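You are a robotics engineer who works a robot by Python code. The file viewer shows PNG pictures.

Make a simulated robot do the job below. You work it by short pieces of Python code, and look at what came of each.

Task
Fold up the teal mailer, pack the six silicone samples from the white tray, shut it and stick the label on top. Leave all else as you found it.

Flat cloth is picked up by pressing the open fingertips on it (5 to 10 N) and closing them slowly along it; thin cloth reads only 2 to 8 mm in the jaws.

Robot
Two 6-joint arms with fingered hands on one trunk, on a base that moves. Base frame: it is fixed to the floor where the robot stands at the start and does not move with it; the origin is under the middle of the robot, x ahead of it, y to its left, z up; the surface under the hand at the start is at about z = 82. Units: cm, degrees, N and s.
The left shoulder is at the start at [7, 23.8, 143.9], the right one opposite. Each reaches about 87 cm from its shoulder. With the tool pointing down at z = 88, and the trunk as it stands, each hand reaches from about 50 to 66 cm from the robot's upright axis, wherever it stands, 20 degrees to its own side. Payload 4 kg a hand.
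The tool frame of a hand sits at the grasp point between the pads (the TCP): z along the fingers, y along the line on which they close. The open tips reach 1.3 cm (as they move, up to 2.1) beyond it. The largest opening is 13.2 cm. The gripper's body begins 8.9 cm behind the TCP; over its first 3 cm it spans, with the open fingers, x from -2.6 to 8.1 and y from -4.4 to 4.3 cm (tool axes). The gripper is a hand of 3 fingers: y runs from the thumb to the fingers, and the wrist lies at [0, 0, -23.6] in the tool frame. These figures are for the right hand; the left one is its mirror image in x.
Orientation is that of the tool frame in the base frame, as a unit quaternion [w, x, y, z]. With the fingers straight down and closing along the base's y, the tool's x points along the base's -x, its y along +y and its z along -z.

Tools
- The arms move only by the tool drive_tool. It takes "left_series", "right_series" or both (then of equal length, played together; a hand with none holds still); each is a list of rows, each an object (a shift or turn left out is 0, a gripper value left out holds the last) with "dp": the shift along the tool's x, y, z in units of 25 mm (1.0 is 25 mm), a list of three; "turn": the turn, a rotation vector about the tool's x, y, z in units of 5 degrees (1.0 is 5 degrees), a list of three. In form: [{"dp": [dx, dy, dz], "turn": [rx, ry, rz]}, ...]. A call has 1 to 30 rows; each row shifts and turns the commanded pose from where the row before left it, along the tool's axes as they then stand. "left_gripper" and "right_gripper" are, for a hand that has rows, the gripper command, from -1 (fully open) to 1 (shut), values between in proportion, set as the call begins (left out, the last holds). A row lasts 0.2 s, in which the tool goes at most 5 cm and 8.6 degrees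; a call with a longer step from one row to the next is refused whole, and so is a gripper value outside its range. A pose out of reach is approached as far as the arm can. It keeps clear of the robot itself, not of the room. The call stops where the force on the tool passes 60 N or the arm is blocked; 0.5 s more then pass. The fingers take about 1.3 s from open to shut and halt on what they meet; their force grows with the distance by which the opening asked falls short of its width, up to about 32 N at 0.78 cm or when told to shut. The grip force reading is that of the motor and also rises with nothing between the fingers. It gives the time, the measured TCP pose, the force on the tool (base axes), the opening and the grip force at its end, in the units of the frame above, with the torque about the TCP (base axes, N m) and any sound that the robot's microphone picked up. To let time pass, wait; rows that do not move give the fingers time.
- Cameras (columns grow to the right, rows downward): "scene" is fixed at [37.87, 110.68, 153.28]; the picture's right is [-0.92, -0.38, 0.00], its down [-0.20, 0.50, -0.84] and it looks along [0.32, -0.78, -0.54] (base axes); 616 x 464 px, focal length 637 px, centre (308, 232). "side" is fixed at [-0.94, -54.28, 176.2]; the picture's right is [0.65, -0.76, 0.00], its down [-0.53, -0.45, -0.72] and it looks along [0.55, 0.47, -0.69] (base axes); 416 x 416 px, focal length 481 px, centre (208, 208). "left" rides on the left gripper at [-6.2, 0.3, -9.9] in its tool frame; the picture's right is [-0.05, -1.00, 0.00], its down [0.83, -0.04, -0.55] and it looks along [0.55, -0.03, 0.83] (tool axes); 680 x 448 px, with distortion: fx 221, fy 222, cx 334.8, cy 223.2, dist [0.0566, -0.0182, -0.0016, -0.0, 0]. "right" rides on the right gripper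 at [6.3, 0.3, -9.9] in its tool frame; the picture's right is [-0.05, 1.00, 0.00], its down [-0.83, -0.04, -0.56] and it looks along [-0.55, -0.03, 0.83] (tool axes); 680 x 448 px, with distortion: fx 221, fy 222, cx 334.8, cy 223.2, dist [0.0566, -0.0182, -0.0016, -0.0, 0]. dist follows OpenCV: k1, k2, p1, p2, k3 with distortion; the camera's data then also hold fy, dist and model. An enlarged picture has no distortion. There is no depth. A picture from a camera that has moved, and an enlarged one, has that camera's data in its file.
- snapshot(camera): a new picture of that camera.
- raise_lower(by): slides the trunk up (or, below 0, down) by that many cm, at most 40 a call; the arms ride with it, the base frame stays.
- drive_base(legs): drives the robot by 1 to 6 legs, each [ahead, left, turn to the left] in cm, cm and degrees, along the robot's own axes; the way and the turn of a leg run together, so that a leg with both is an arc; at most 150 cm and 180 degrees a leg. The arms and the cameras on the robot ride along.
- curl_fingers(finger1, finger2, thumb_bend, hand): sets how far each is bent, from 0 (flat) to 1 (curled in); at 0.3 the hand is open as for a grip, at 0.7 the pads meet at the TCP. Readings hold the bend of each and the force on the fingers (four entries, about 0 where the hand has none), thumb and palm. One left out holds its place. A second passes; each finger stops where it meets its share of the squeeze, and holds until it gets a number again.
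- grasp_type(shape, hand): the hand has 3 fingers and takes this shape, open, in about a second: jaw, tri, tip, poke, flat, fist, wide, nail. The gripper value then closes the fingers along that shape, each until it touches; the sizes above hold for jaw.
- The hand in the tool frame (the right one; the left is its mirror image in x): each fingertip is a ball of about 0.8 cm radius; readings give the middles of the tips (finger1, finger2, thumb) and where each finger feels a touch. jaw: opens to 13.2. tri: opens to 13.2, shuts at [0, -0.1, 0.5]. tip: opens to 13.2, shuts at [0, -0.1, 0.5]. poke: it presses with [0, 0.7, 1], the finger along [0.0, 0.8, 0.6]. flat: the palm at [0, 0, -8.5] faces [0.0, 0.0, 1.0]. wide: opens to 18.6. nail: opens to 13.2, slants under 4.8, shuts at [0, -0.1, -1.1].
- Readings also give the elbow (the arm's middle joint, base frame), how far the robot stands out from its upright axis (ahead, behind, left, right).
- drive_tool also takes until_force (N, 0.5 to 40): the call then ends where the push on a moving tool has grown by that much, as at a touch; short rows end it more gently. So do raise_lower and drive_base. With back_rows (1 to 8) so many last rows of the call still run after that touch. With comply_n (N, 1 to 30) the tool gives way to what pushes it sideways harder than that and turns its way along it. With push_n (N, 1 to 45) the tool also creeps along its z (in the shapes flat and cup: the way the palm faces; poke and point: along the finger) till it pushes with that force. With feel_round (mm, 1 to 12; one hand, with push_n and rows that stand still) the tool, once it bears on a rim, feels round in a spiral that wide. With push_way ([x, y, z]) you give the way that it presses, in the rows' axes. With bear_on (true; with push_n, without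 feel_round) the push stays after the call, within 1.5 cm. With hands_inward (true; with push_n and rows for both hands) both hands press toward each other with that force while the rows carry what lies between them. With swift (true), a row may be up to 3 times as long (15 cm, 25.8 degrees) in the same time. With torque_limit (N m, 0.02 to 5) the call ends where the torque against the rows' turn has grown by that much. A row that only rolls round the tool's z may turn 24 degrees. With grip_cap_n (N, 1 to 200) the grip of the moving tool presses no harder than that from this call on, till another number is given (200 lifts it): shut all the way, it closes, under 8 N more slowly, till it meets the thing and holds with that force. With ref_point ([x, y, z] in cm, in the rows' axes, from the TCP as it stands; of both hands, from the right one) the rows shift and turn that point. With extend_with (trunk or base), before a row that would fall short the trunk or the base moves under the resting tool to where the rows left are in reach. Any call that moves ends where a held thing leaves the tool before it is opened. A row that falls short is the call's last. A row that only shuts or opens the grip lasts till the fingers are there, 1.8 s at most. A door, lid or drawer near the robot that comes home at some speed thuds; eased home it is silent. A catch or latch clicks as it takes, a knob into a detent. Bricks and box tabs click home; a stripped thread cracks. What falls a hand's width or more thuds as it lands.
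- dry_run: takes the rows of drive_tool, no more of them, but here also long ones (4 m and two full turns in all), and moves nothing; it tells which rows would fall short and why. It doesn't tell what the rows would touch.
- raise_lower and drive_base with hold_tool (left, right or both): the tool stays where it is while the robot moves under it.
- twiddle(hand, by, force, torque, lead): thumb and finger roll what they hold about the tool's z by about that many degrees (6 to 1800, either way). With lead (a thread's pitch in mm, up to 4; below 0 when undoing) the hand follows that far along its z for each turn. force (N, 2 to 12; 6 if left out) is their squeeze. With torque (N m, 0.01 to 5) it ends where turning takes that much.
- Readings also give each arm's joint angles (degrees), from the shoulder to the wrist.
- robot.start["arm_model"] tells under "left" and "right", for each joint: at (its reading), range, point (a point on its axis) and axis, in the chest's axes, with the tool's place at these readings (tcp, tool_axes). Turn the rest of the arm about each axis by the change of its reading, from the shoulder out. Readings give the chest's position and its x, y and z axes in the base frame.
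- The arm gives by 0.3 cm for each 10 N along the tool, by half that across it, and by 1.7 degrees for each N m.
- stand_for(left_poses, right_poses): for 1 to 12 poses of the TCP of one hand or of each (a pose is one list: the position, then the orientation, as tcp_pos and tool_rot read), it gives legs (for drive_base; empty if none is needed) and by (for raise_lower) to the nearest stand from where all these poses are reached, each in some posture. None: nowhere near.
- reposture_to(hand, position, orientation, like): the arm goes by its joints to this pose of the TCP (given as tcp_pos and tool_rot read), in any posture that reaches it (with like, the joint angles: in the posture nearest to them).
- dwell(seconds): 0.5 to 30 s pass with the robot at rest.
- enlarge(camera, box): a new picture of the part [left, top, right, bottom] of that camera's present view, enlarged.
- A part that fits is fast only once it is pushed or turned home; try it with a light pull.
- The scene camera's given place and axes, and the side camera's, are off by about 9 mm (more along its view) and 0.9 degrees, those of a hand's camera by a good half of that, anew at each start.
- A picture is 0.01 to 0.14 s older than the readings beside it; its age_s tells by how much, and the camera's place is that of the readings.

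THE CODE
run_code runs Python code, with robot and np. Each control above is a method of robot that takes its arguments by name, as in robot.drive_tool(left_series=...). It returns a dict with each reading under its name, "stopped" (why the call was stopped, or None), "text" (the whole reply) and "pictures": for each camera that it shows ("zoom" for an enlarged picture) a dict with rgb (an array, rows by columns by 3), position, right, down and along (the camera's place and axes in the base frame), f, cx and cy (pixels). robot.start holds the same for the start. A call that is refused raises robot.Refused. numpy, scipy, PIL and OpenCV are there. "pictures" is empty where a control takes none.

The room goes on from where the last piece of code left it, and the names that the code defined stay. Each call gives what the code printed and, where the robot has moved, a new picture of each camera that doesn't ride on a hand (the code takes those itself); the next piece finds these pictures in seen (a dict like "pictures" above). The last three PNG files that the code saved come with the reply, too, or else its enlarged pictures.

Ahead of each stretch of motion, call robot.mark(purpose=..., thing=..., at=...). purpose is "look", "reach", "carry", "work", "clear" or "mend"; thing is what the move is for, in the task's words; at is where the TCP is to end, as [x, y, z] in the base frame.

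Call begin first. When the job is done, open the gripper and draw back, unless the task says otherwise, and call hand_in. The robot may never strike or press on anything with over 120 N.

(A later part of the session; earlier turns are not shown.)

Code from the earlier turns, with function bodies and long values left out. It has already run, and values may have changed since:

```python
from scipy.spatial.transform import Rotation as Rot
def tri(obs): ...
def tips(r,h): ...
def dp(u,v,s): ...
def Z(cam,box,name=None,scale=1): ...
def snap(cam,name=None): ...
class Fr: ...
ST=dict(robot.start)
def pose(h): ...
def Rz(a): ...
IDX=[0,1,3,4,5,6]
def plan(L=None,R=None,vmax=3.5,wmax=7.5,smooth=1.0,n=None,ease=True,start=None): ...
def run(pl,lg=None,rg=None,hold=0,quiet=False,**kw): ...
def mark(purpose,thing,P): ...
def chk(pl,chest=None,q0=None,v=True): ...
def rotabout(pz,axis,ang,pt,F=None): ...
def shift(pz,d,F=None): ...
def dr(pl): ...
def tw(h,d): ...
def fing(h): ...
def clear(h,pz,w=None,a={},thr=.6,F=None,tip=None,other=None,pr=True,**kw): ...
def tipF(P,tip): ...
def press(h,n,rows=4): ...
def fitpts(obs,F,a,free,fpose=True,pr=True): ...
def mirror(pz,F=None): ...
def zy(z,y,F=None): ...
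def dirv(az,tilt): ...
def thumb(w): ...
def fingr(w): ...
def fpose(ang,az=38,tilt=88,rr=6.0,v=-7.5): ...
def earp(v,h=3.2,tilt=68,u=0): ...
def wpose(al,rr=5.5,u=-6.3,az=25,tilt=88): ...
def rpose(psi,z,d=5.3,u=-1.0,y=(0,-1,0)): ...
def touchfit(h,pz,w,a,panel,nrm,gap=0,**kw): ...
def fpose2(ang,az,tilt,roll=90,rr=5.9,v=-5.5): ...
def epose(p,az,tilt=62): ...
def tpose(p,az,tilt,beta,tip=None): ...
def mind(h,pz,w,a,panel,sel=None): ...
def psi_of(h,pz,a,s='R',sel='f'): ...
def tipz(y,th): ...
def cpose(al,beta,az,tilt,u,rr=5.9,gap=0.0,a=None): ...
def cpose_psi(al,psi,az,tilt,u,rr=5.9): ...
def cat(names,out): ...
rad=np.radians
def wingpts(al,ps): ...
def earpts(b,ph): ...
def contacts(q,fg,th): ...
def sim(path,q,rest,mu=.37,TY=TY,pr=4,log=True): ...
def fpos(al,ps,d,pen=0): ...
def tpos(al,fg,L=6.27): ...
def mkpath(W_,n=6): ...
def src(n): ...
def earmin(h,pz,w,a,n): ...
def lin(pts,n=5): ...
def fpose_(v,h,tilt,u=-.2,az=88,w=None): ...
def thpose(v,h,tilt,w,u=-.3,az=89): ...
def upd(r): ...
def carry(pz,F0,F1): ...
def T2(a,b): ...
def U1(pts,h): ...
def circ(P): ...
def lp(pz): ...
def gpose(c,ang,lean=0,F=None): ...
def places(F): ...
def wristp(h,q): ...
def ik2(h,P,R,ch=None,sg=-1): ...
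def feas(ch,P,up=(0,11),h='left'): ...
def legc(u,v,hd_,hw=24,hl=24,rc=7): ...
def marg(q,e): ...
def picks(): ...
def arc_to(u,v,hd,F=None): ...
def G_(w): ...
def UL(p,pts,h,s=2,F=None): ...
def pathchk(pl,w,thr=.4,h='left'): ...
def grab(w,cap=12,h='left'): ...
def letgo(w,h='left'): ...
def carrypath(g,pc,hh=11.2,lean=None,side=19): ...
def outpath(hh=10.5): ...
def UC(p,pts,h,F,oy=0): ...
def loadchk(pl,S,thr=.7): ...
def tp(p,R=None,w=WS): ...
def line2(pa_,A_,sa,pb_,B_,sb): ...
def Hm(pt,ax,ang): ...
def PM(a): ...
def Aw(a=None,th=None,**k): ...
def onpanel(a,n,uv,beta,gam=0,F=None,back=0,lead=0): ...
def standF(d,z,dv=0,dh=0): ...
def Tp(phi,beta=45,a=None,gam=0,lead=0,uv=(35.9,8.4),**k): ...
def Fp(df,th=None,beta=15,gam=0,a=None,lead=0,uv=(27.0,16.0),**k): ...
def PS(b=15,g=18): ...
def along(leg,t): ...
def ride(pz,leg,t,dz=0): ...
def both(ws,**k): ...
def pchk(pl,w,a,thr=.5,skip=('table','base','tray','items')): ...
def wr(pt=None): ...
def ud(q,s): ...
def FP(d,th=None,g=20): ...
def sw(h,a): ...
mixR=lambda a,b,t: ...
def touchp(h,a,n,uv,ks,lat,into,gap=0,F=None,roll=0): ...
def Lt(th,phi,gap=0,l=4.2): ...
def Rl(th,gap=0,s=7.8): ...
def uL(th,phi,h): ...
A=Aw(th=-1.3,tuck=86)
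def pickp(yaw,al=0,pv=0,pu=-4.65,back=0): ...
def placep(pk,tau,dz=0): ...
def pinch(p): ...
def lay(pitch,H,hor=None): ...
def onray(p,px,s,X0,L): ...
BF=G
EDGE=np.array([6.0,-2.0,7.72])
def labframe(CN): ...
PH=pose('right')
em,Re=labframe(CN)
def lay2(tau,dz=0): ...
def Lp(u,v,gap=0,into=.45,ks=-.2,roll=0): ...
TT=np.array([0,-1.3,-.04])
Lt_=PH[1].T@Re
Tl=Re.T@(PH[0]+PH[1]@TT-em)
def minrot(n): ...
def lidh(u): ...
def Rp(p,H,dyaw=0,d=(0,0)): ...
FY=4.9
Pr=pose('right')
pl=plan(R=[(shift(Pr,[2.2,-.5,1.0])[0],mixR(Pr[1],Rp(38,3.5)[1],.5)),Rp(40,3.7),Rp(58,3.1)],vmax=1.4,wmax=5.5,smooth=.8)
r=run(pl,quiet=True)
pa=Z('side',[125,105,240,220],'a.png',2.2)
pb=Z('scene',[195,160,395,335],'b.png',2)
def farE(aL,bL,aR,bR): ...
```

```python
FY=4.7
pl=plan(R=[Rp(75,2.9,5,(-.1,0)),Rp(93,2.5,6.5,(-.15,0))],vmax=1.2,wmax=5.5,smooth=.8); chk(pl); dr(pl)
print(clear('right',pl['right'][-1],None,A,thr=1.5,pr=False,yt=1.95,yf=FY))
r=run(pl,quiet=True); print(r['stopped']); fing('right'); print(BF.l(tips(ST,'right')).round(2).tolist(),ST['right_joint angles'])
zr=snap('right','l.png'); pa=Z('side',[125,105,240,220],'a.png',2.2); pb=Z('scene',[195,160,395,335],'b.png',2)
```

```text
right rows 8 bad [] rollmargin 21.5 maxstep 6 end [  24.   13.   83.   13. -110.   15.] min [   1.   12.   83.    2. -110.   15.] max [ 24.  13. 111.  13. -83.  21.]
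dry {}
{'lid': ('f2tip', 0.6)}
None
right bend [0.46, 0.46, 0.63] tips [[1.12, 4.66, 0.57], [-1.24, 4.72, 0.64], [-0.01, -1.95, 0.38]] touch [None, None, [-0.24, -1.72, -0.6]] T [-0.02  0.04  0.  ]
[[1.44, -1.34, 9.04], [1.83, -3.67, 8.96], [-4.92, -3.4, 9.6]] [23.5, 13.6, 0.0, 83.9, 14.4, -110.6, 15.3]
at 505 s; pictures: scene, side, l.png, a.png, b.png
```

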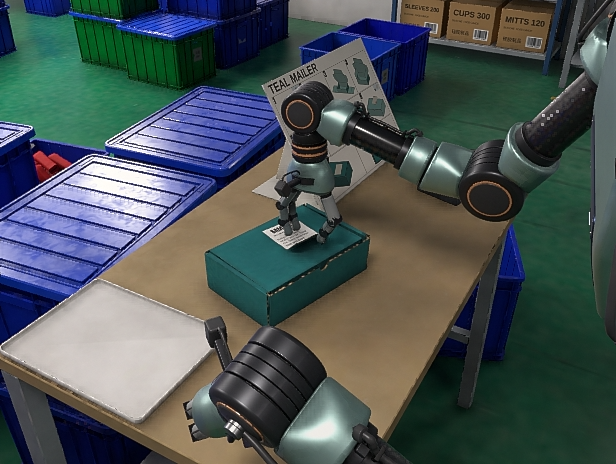

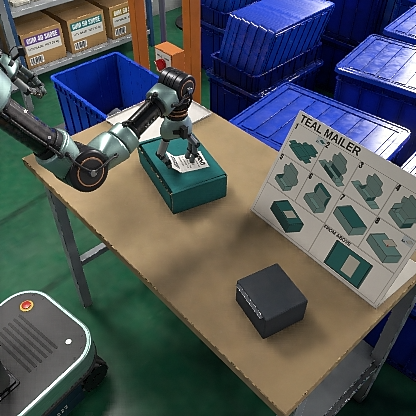

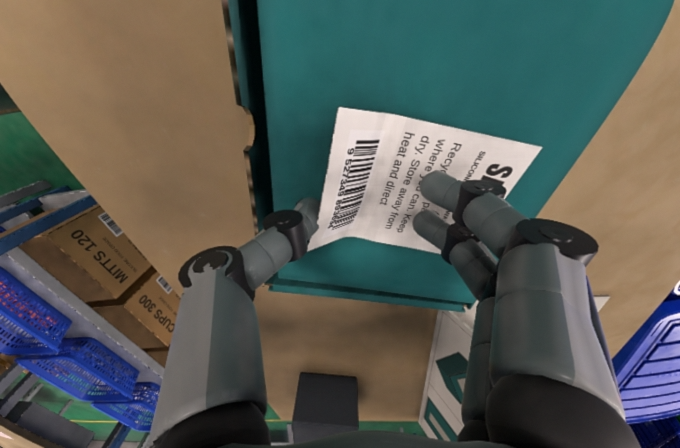

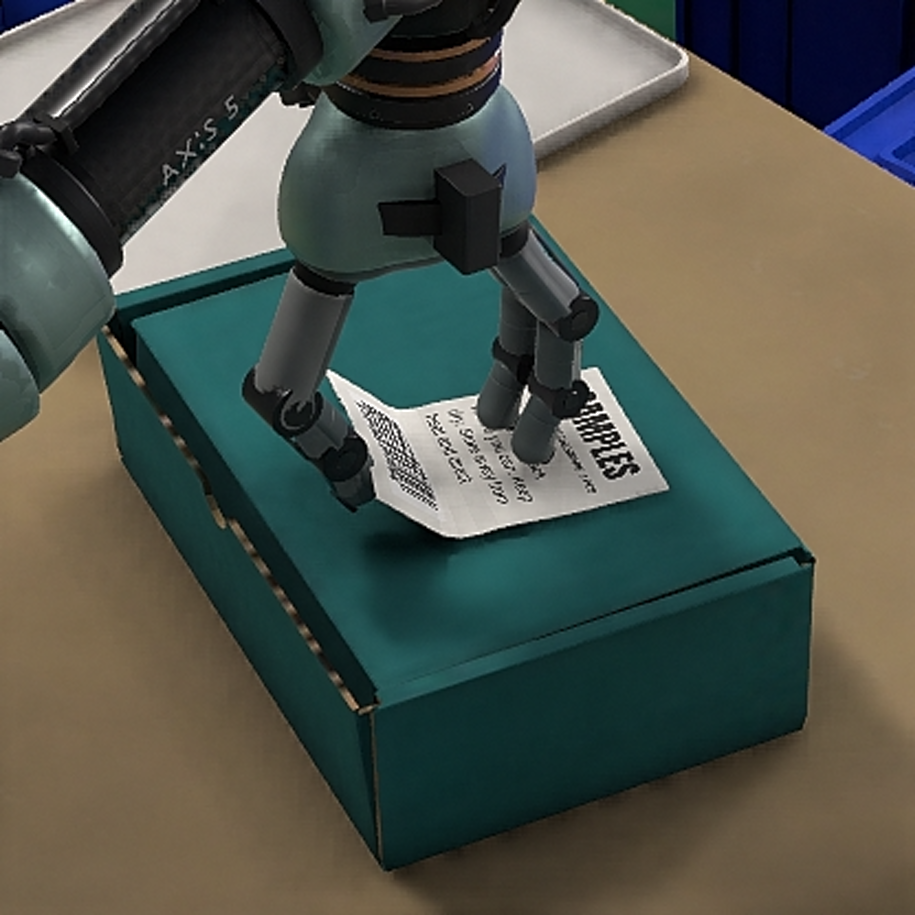

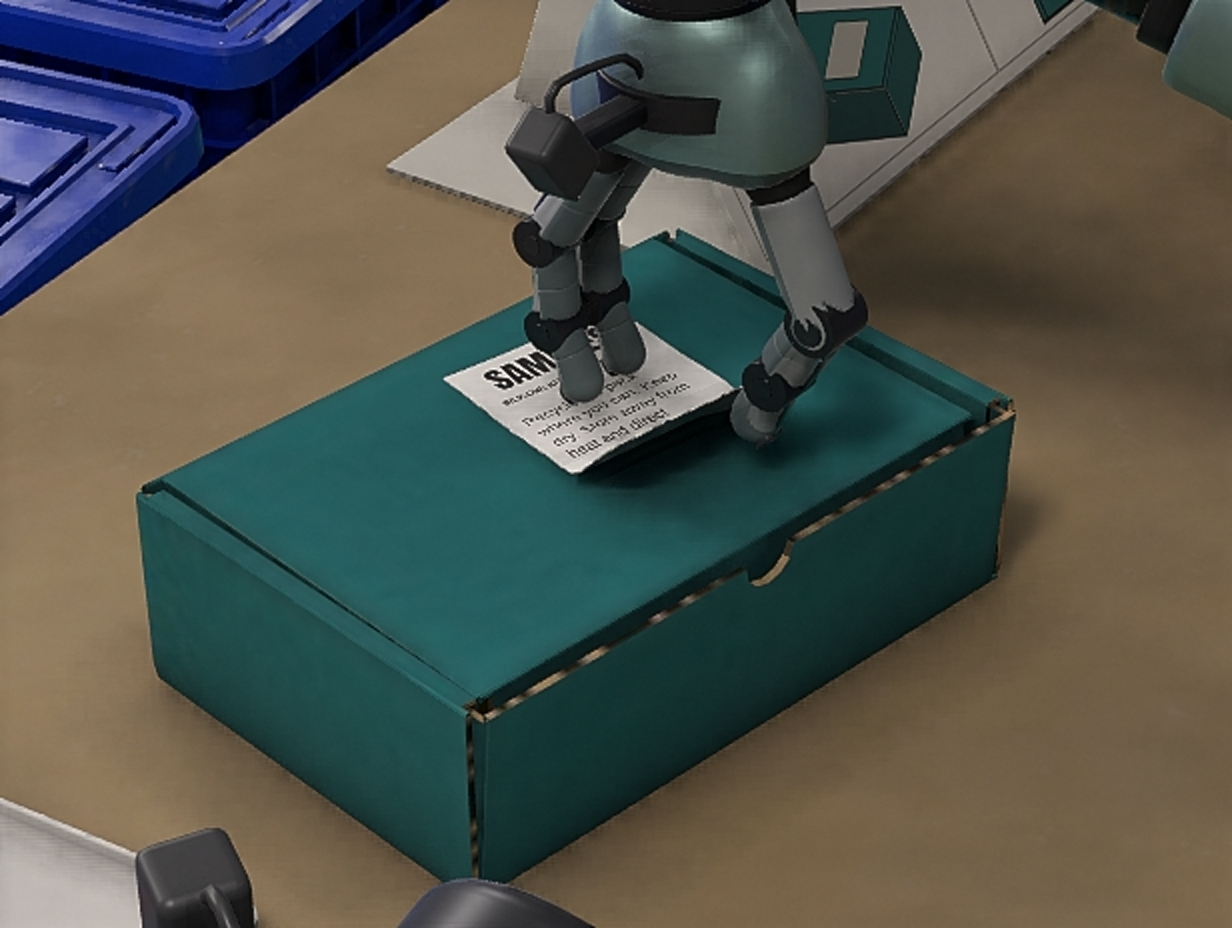

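```python
L_,e=tri([(pa,dp(596,367,2.2)),(pb,dp(443,379,2)),(zr,(542,147))]); print(BF.l(L_).round(2),np.round(e,1).tolist())
print('fR',UL(pa,[(668,489)],7.75,2.2,BF))
nL,e=tri([(pa,dp(326,368,2.2)),(zr,(338,107))]); print('nL',BF.l(nL).round(2),np.round(e,1).tolist())
nR,e=tri([(pa,dp(465,540,2.2)),(zr,(350,237))]); print('bendR',BF.l(nR).round(2),np.round(e,1).tolist())
print(ST['right_finger forces'],ST['right_wrist_force'])
z2=Z('right',[270,150,420,270],'l.png',1.6); z3=Z('side',[158,145,198,185],'a.png',2); z4=Z('scene',[280,215,340,260],'b.png',1.5)
```

```text
[6.5  0.71 7.74] [[0.4, -0.1], [0.4, -0.5], [-0.8, -1.1]]
fR [[ 5.6  -6.75]]
nL [-3.7   1.89 10.37] [[-0.9, 0.1], [1.4, 0.8]]
bendR [-2.14 -6.17  7.84] [[-1.4, 0.6], [1.5, 0.6]]
[0.0, 0.0, 0.0, 0.0, 0.6, 0.1] [-0.2, 0.7, -0.4]
at 508 s; pictures: l.png, a.png, b.png
```

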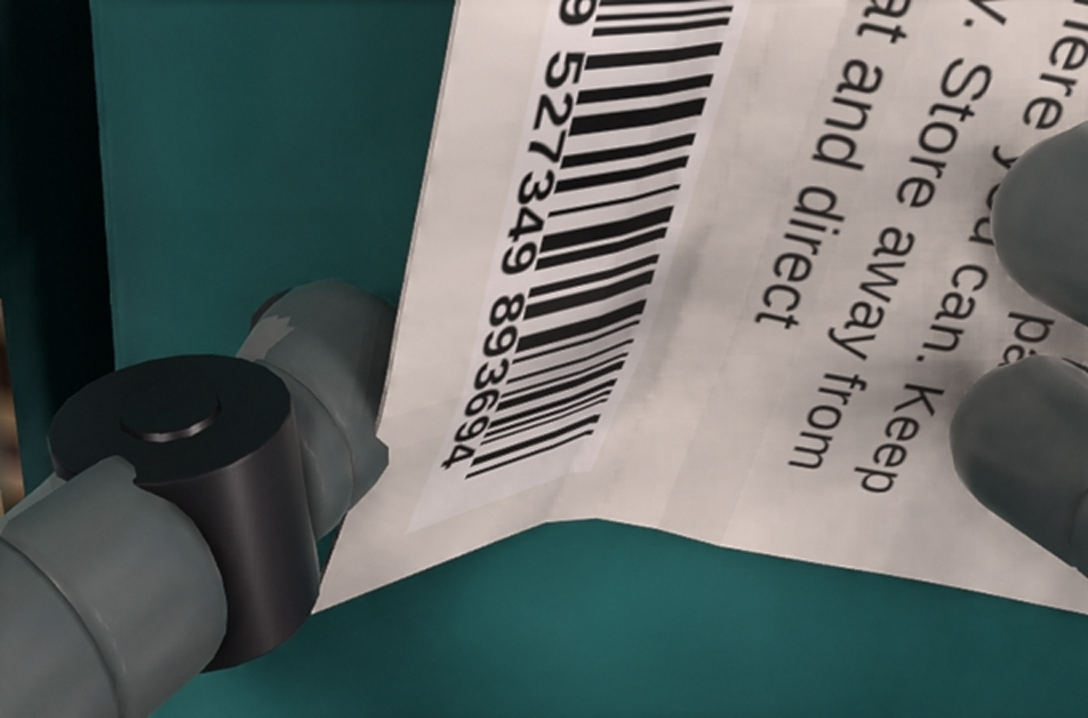

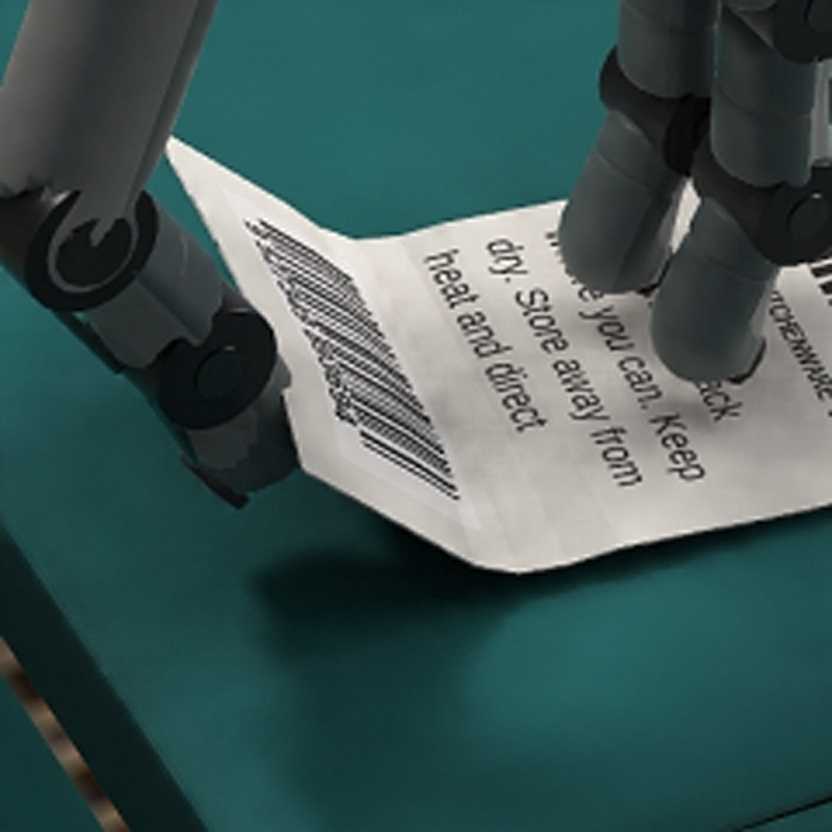

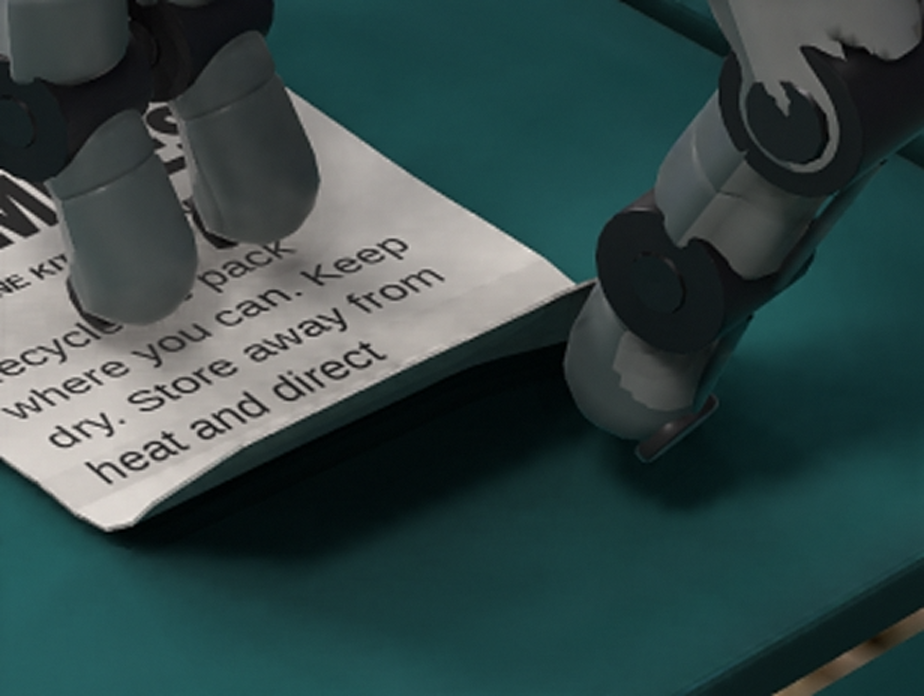

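```python
Pr=pose('right'); Tn=BF.l(Pr[0]+Pr[1]@TT)
pl=plan(R=[shift(rotabout(Pr,[0,0,1],3,Tn),[0,-.65,.1])],vmax=.3); r=run(pl,quiet=True); fing('right'); print(ST['right_finger forces'])
zr=snap('right','l.png'); pa=Z('side',[125,105,240,220],'a.png',2.2); pb=Z('scene',[195,160,395,335],'b.png',2)
```

```text
right bend [0.46, 0.46, 0.63] tips [[1.12, 4.66, 0.57], [-1.24, 4.72, 0.64], [-0.01, -1.95, 0.38]] touch [None, None, [-0.05, -1.61, -0.58]] T [-0.04 -0.03 -0.01]
[0.0, 0.0, 0.1, 0.1, 0.5, 0.0]
at 512 s; pictures: scene, side, l.png, a.png, b.png
```

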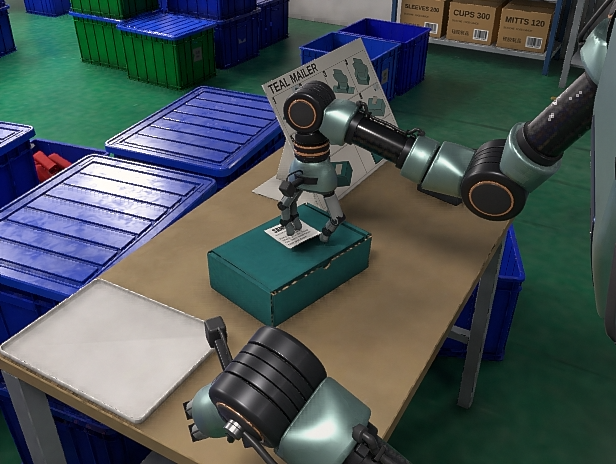

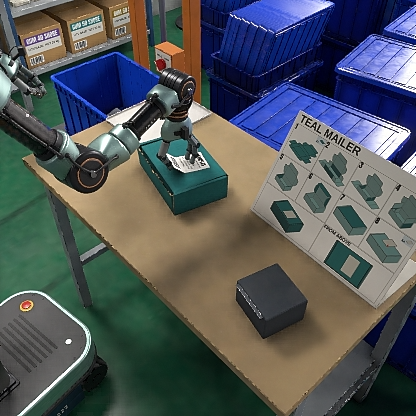

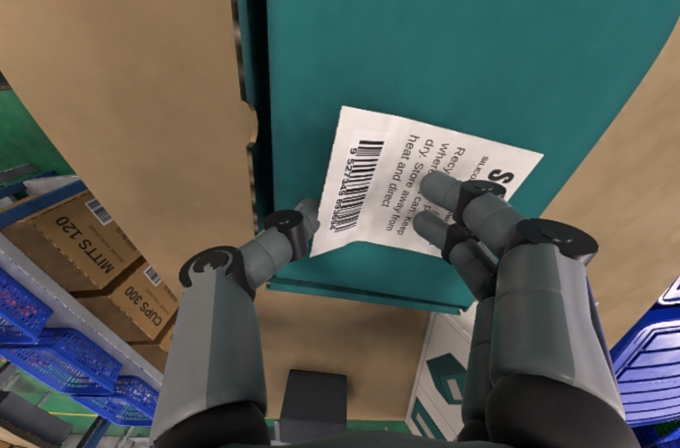

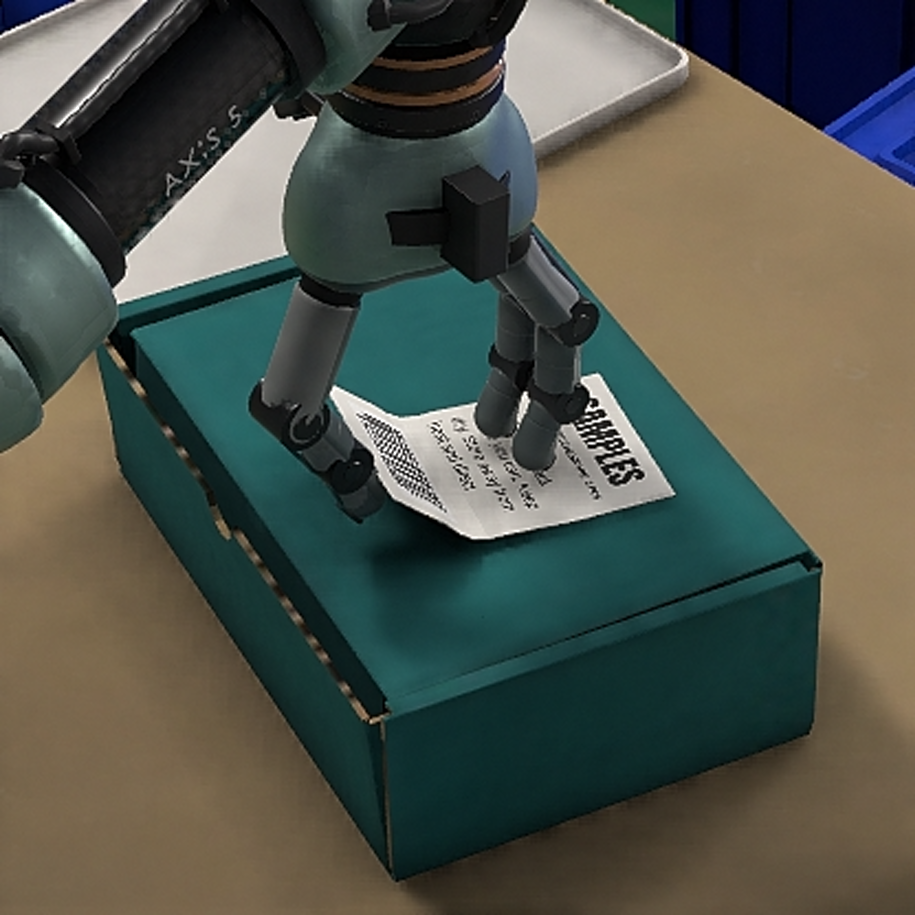

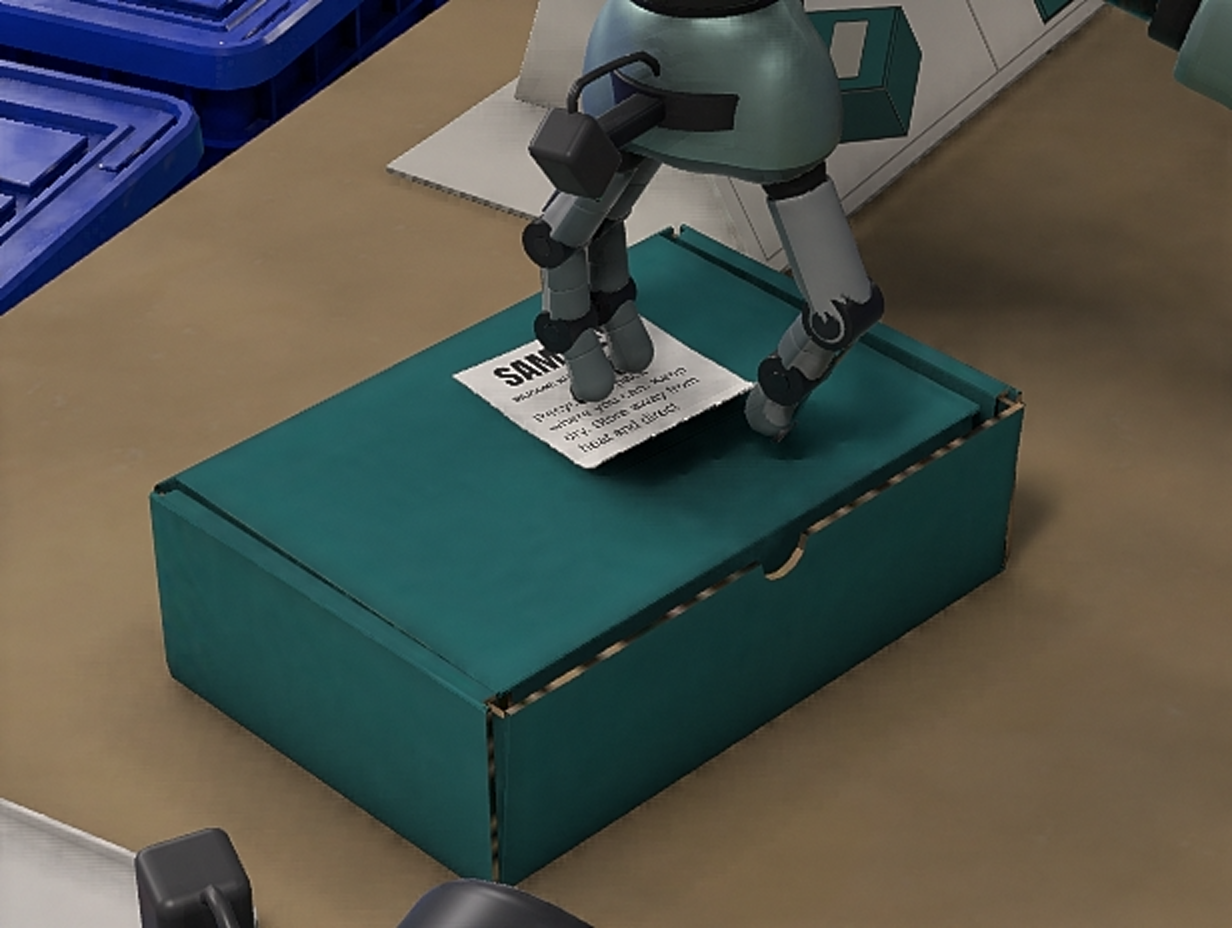

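```python
mark('work','label',shift(pose('right'),[0,0,-.7])[0])
r=upd(robot.drive_tool(right_series=[{'dp':[0,0,0]}]*6,push_n=5.5,push_way=tw('right',[0,0,-1]))); print(r['stopped'],ST['right_wrist_force'],ST['right_finger forces'],BF.l(tips(ST,'right')).round(2).tolist())
pb=Z('scene',[195,160,395,335],'c.png',1.3)
assert ST['right_wrist_force'][2]>3
r=upd(robot.curl_fingers(hand='right',thumb_bend=.42)); fing('right'); print(ST['right_wrist_force'],ST['right_finger forces'],BF.l(tips(ST,'right')).round(2).tolist())
zr=snap('right','l.png'); pb=Z('scene',[195,160,395,335],'b.png',2)
```

```text
None [-0.9, -0.9, 4.0] [0.0, 3.0, 0.0, 0.0, 0.5, 0.0] [[1.35, -1.6, 8.57], [1.82, -3.91, 8.48], [-4.98, -4.0, 9.07]]
right bend [0.46, 0.46, 0.57] tips [[1.19, 4.81, 0.39], [-1.21, 4.83, 0.39], [-0.01, -3.34, 0.5]] touch [[0.77, 5.0, 1.29], [-1.46, 4.9, 1.29], None] T [-0.01 -0.16 -0.04]
[0.0, -0.5, 3.2] [0.5, 2.7, 0.0, 0.1, 0.0, 0.0] [[1.46, -1.58, 8.61], [1.93, -3.93, 8.6], [-6.31, -4.3, 8.91]]
at 515 s; pictures: scene, side, c.png, l.png, b.png
```

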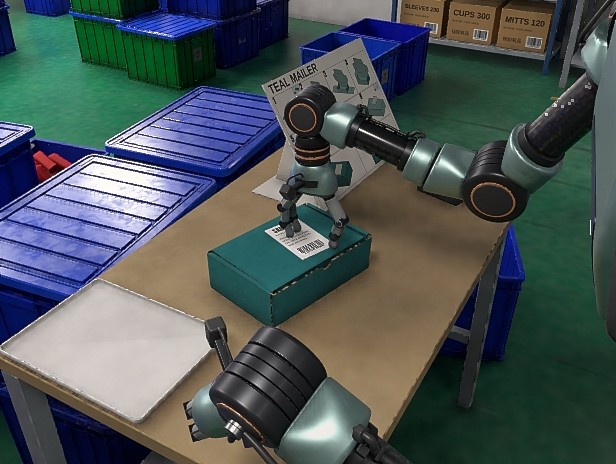

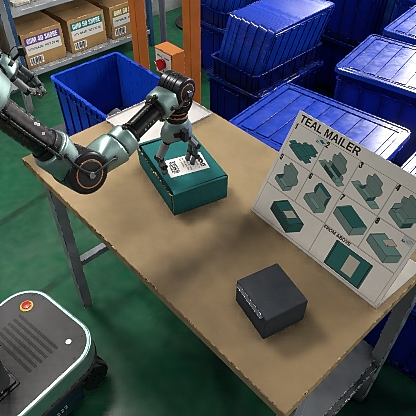

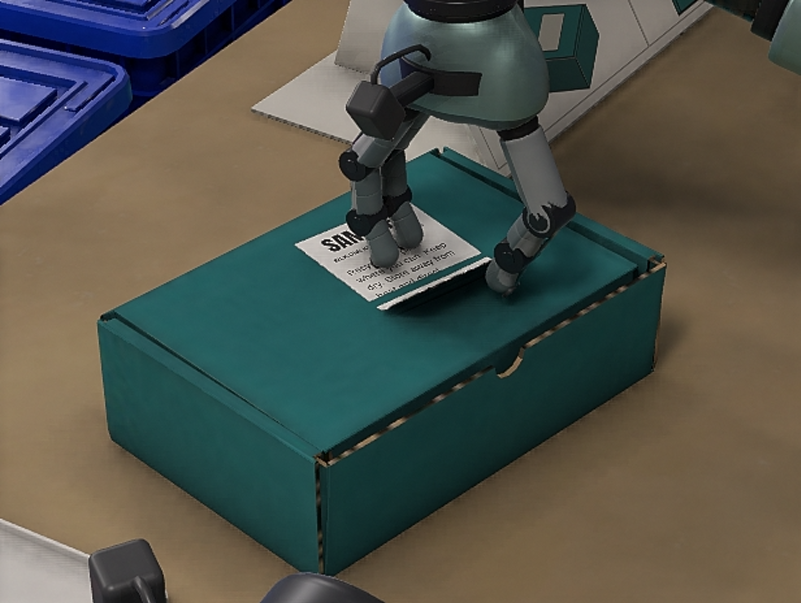

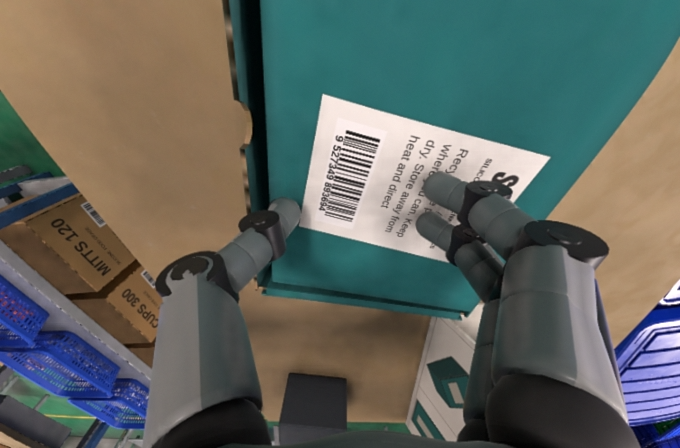

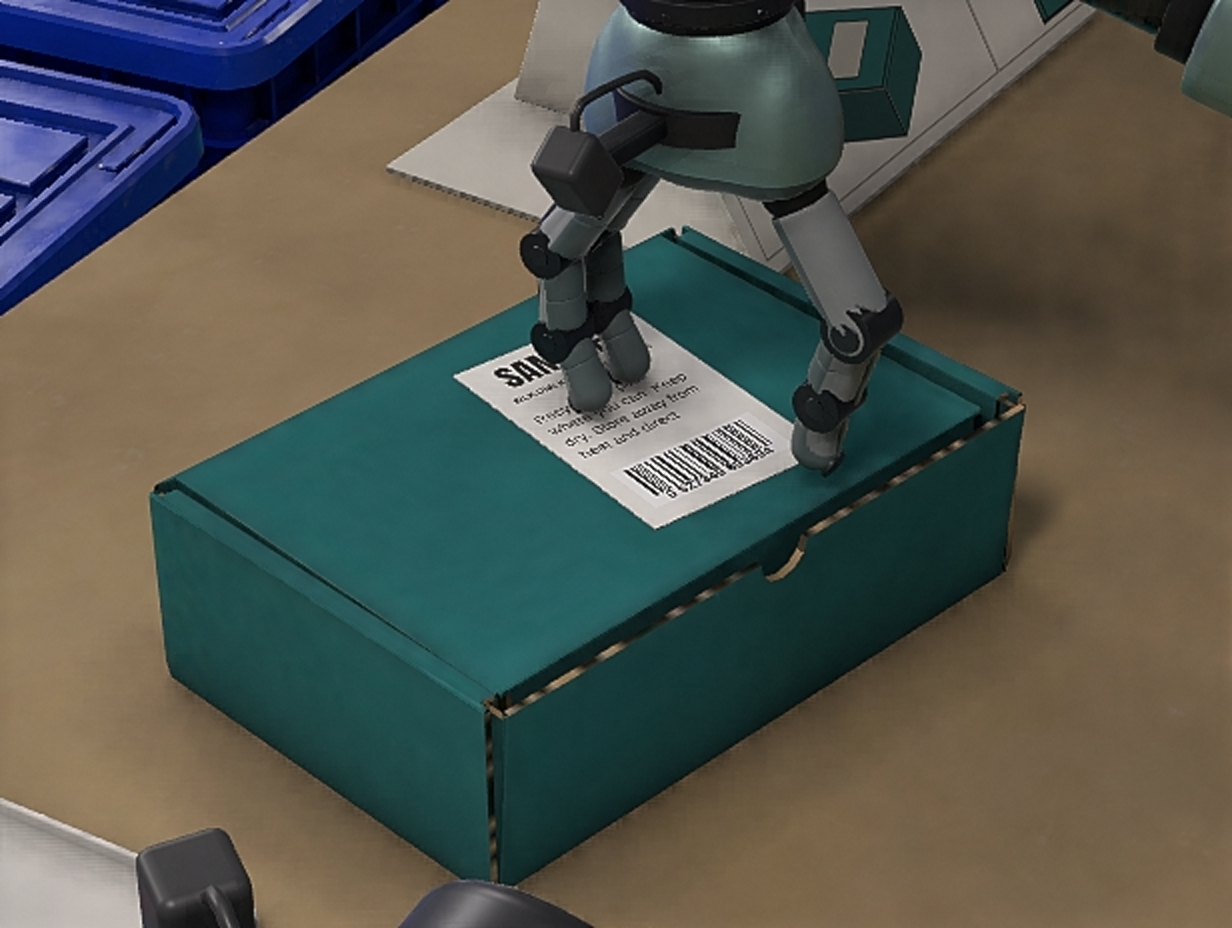

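```python
pa=Z('side',[125,105,240,220],'a.png',2.2)
obs=[(pb,2,'lid',2,499,699),(pb,2,'lid',1,980,407),(pb,2,'b',2,158,488),(pb,2,'f',1,1022,405),(pb,2,'f',5,506,713),(pb,2,'wL',3,177,674),(pb,2,'wR',0,1002,567),
(pa,2.2,'lid',2,134,333),(pa,2.2,'lid',1,388,703),(pa,2.2,'b',1,815,560),(pa,2.2,'f',1,372,720),(pa,2.2,'wR',0,397,877),(pa,2.2,'wR',3,809,731)]
G,aa=fitpts(obs,BF,A,['f','b','lid']); print(BF.l(G.c),'theta',180-aa['b']-aa['lid'])
fL=tri([(pb,dp(452,376,2)),(zr,(550,157))])[0]; nL=tri([(pb,dp(656,528,2)),(zr,(322,94))])[0]; print(G.l(fL).round(2),G.l(nL).round(2),UL(zr,[(300,226)],7.35,1,G),UL(pa,[(675,493)],7.7,2.2,G))
fing('right')
```

```text
centre [10.82  3.24] dth -14.73 {'f': 85.2, 'b': 88.0, 'lid': 93.7} res [ 1. -4. -1.  2.  2.  2. -0. -3.  0. -1. -1. -5. -0.  4. -1.  1.  4. -0.  1.  5. -2. -1. -6. -1.  0. -6.]
[-0.09 -0.41  0.  ] theta -1.7150643525687599
[6.5  0.68 7.66] [-4.86  1.96  7.43] [[-5.61 -5.57]] [[ 5.75 -6.67]]
right bend [0.46, 0.46, 0.57] tips [[1.19, 4.81, 0.39], [-1.21, 4.83, 0.39], [-0.01, -3.34, 0.5]] touch [[0.77, 5.0, 1.29], [-1.46, 4.9, 1.29], None] T [-0.01 -0.16 -0.04]
at 517 s; pictures: a.png
```

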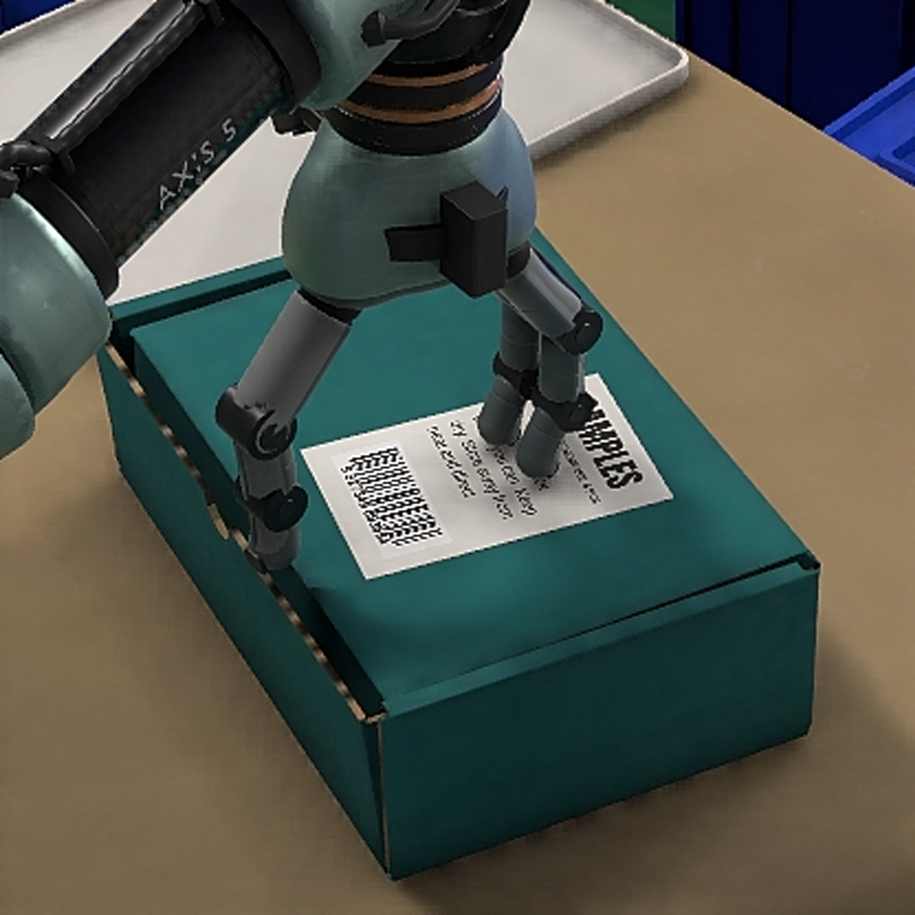

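```python
BF=G; A.update(f=85.2,b=88,lid=93.7)
LB=Fr(BF.w([.45,-2.4,0]),BF.th-6.0)
r=upd(robot.dwell(seconds=.5)); fing('right'); print(ST['right_mean force'])
tp_=np.array(ST['right_fingertips']); fm=(tp_[0]+tp_[1])/2; Pr=pose('right'); f0=LB.l(Pr[0]+Pr[1]@fm); print(f0)
def Wp(a,b,p=92):
    R=zy([np.cos(rad(p)),0,-np.sin(rad(p))],[1,0,0],LB); return LB.w([a,b,f0[2]+(a-f0[0])*np.tan(rad(1.7))])-R@fm,R
pl=plan(R=[Wp(-4.8,0,90.5)],vmax=1.1,wmax=3.5); q=chk(pl); dr(pl)
pl2=plan(R=[Wp(-4.8,1.95,90.5),Wp(-1,1.95,92),Wp(4.8,1.95,93),Wp(4.8,-1.95,93),Wp(-1,-1.95,92),Wp(-4.8,-1.95,90.5)],vmax=1.2,smooth=.5,start={'right':Wp(-4.8,0,90.5)}); chk(pl2,q0=q)
print('thumb',[BF.l(p[0]+p[1]@tp_[2]).round(1).tolist() for p in (pl['right']+pl2['right'])[::3]])
```

```text
right bend [0.46, 0.46, 0.44] tips [[1.19, 4.81, 0.39], [-1.21, 4.83, 0.39], [-0.01, -5.63, 0.34]] touch [[0.85, 4.95, 1.29], [-1.39, 5.03, 1.33], None] T [-0.06 -0.17 -0.02]
[0.17, -0.15, 3.42]
[1.29 0.17 8.6 ]
right rows 7 bad [] rollmargin 18.7 maxstep 3 end [  12.    9.   99.   10. -111.   31.] min [  12.    9.   85.   10. -111.   14.] max [  22.   14.   99.   14. -109.   31.]
dry {}
right rows 23 bad [] rollmargin 15.7 maxstep 4 end [  10.   13.  100.   14. -111.   32.] min [  10.    6.   71.    7. -111.   26.] max [  31.   16.  100.   16. -105.   32.]
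thumb [[-9.1, -3.9, 9.1], [-12.2, -2.2, 8.8], [-14.7, -0.8, 8.6], [-13.6, 1.0, 8.7], [-10.2, 0.7, 9.0], [-6.8, 0.3, 9.2], [-5.1, -1.5, 9.3], [-6.5, -3.6, 9.2], [-9.9, -3.3, 9.0], [-13.3, -2.9, 8.7]]
at 519 s; pictures: scene, side
```

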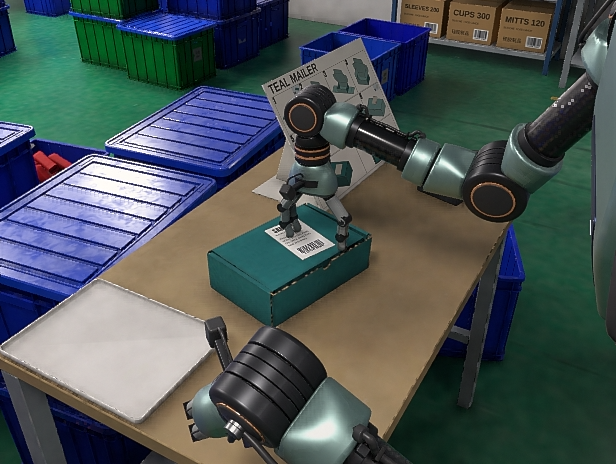

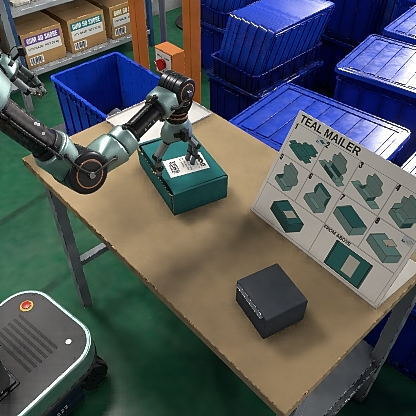

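```python
mark('work','label',Wp(-4.8,0,90.5)[0])
r=run(pl,quiet=True,push_n=3.2,push_way=tw('right',[0,0,-1])); print(r['stopped'],BF.R.T@ST['right_wrist_force'],ST['right_finger forces'],LB.l(tips(ST,'right')).round(2).tolist())
zr=snap('right','l.png'); pb=Z('scene',[195,160,395,335],'b.png',2)
```

```text
!! new key stopped in row 6 (right hand) the held thing left the tool; the commanded pose is now the measured one
stopped in row 6 (right hand): the held thing left the tool; the commanded pose is now the measured one [-0.19  0.46  1.5 ] [0.6, 0.0, 0.0, 0.0, 0.1, 0.0] [[-2.85, 1.37, 8.47], [-2.51, -1.03, 8.5], [-12.98, -0.71, 8.72]]
at 521 s; pictures: scene, side, l.png, b.png
```

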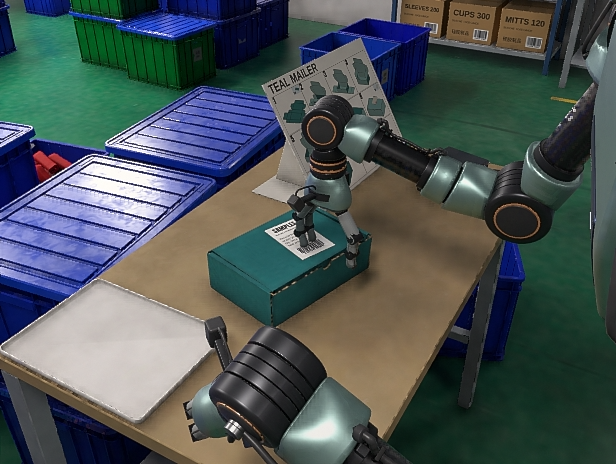

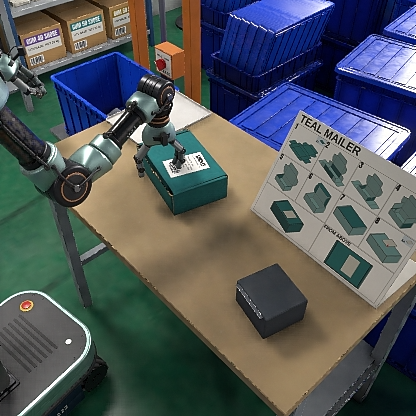

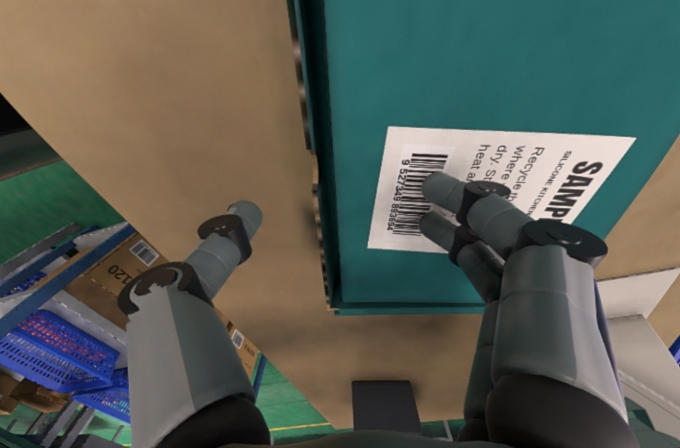

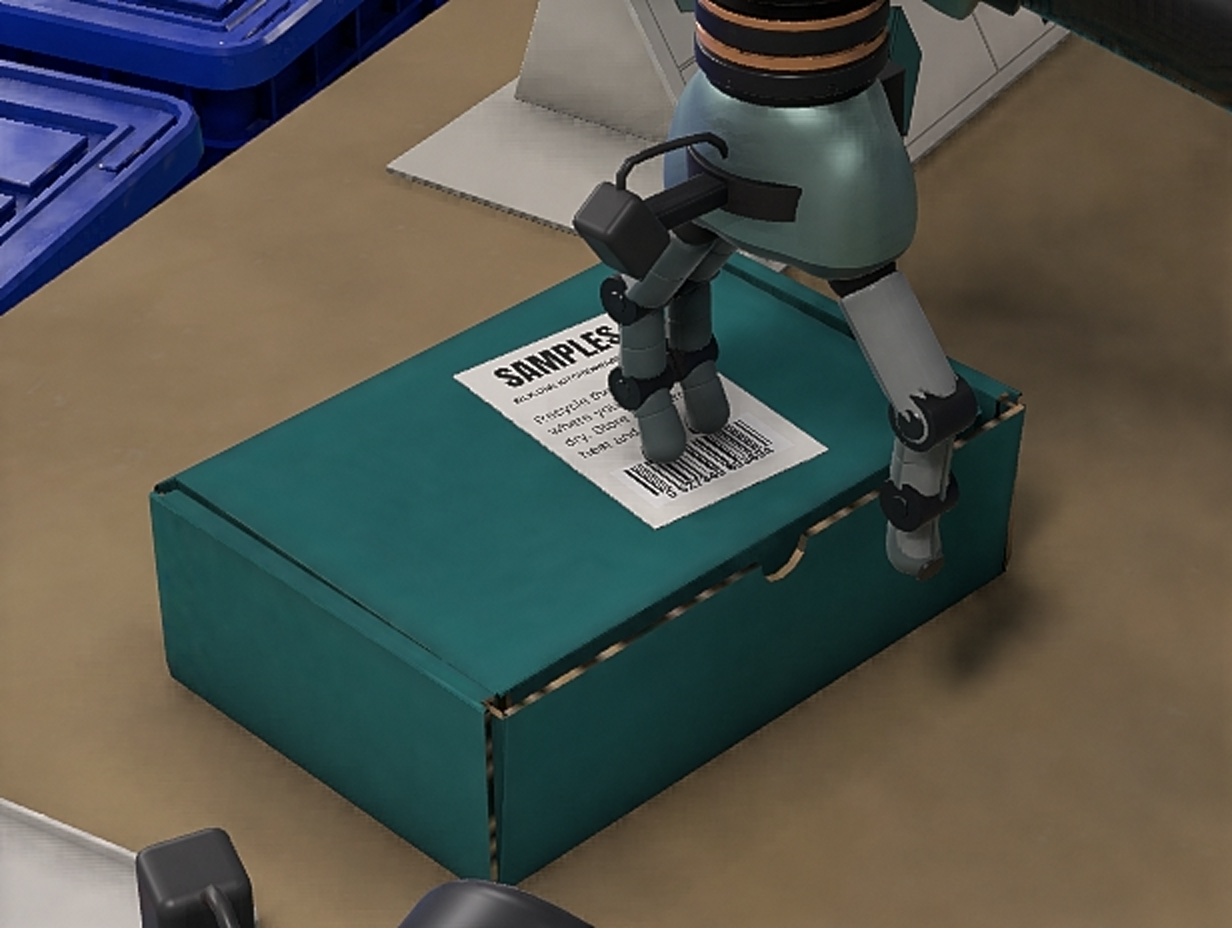

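```python
f0=LB.l(pose('right')[0]+pose('right')[1]@fm); f0[2]-=.05; print(f0)
pl=plan(R=[Wp(-4.8,0.3,90.5),Wp(-4.8,1.95,90.5),Wp(-1,1.95,92),Wp(4.8,1.95,93),Wp(4.8,-1.95,93),Wp(-1,-1.95,92),Wp(-4.8,-1.95,90.5)],vmax=1.15,smooth=.5); chk(pl)
mark('work','label',pl['right'][-1][0])
r=run(pl,quiet=True,push_n=3.6,push_way=tw('right',[0,0,-1])); print(r['stopped'],BF.R.T@ST['right_wrist_force'],ST['right_finger forces'],LB.l(tips(ST,'right')).round(2).tolist())
zr=snap('right','l.png'); pb=Z('scene',[195,160,395,335],'b.png',2); pa=Z('side',[125,105,240,220],'a.png',2.2)
```

```text
[-2.73  0.18  8.43]
right rows 25 bad [] rollmargin 15.2 maxstep 4 end [  10.   13.  100.   13. -111.   32.] min [  10.    6.   71.    6. -111.   26.] max [  31.   15.  100.   16. -105.   32.]
None [ 0.63 -0.5   1.5 ] [2.4, 0.0, 0.0, 0.1, 0.0, 0.0] [[-4.88, -0.91, 8.4], [-4.33, -3.31, 8.44], [-15.32, -2.12, 8.45]]
at 528 s; pictures: scene, side, l.png, b.png, a.png
```

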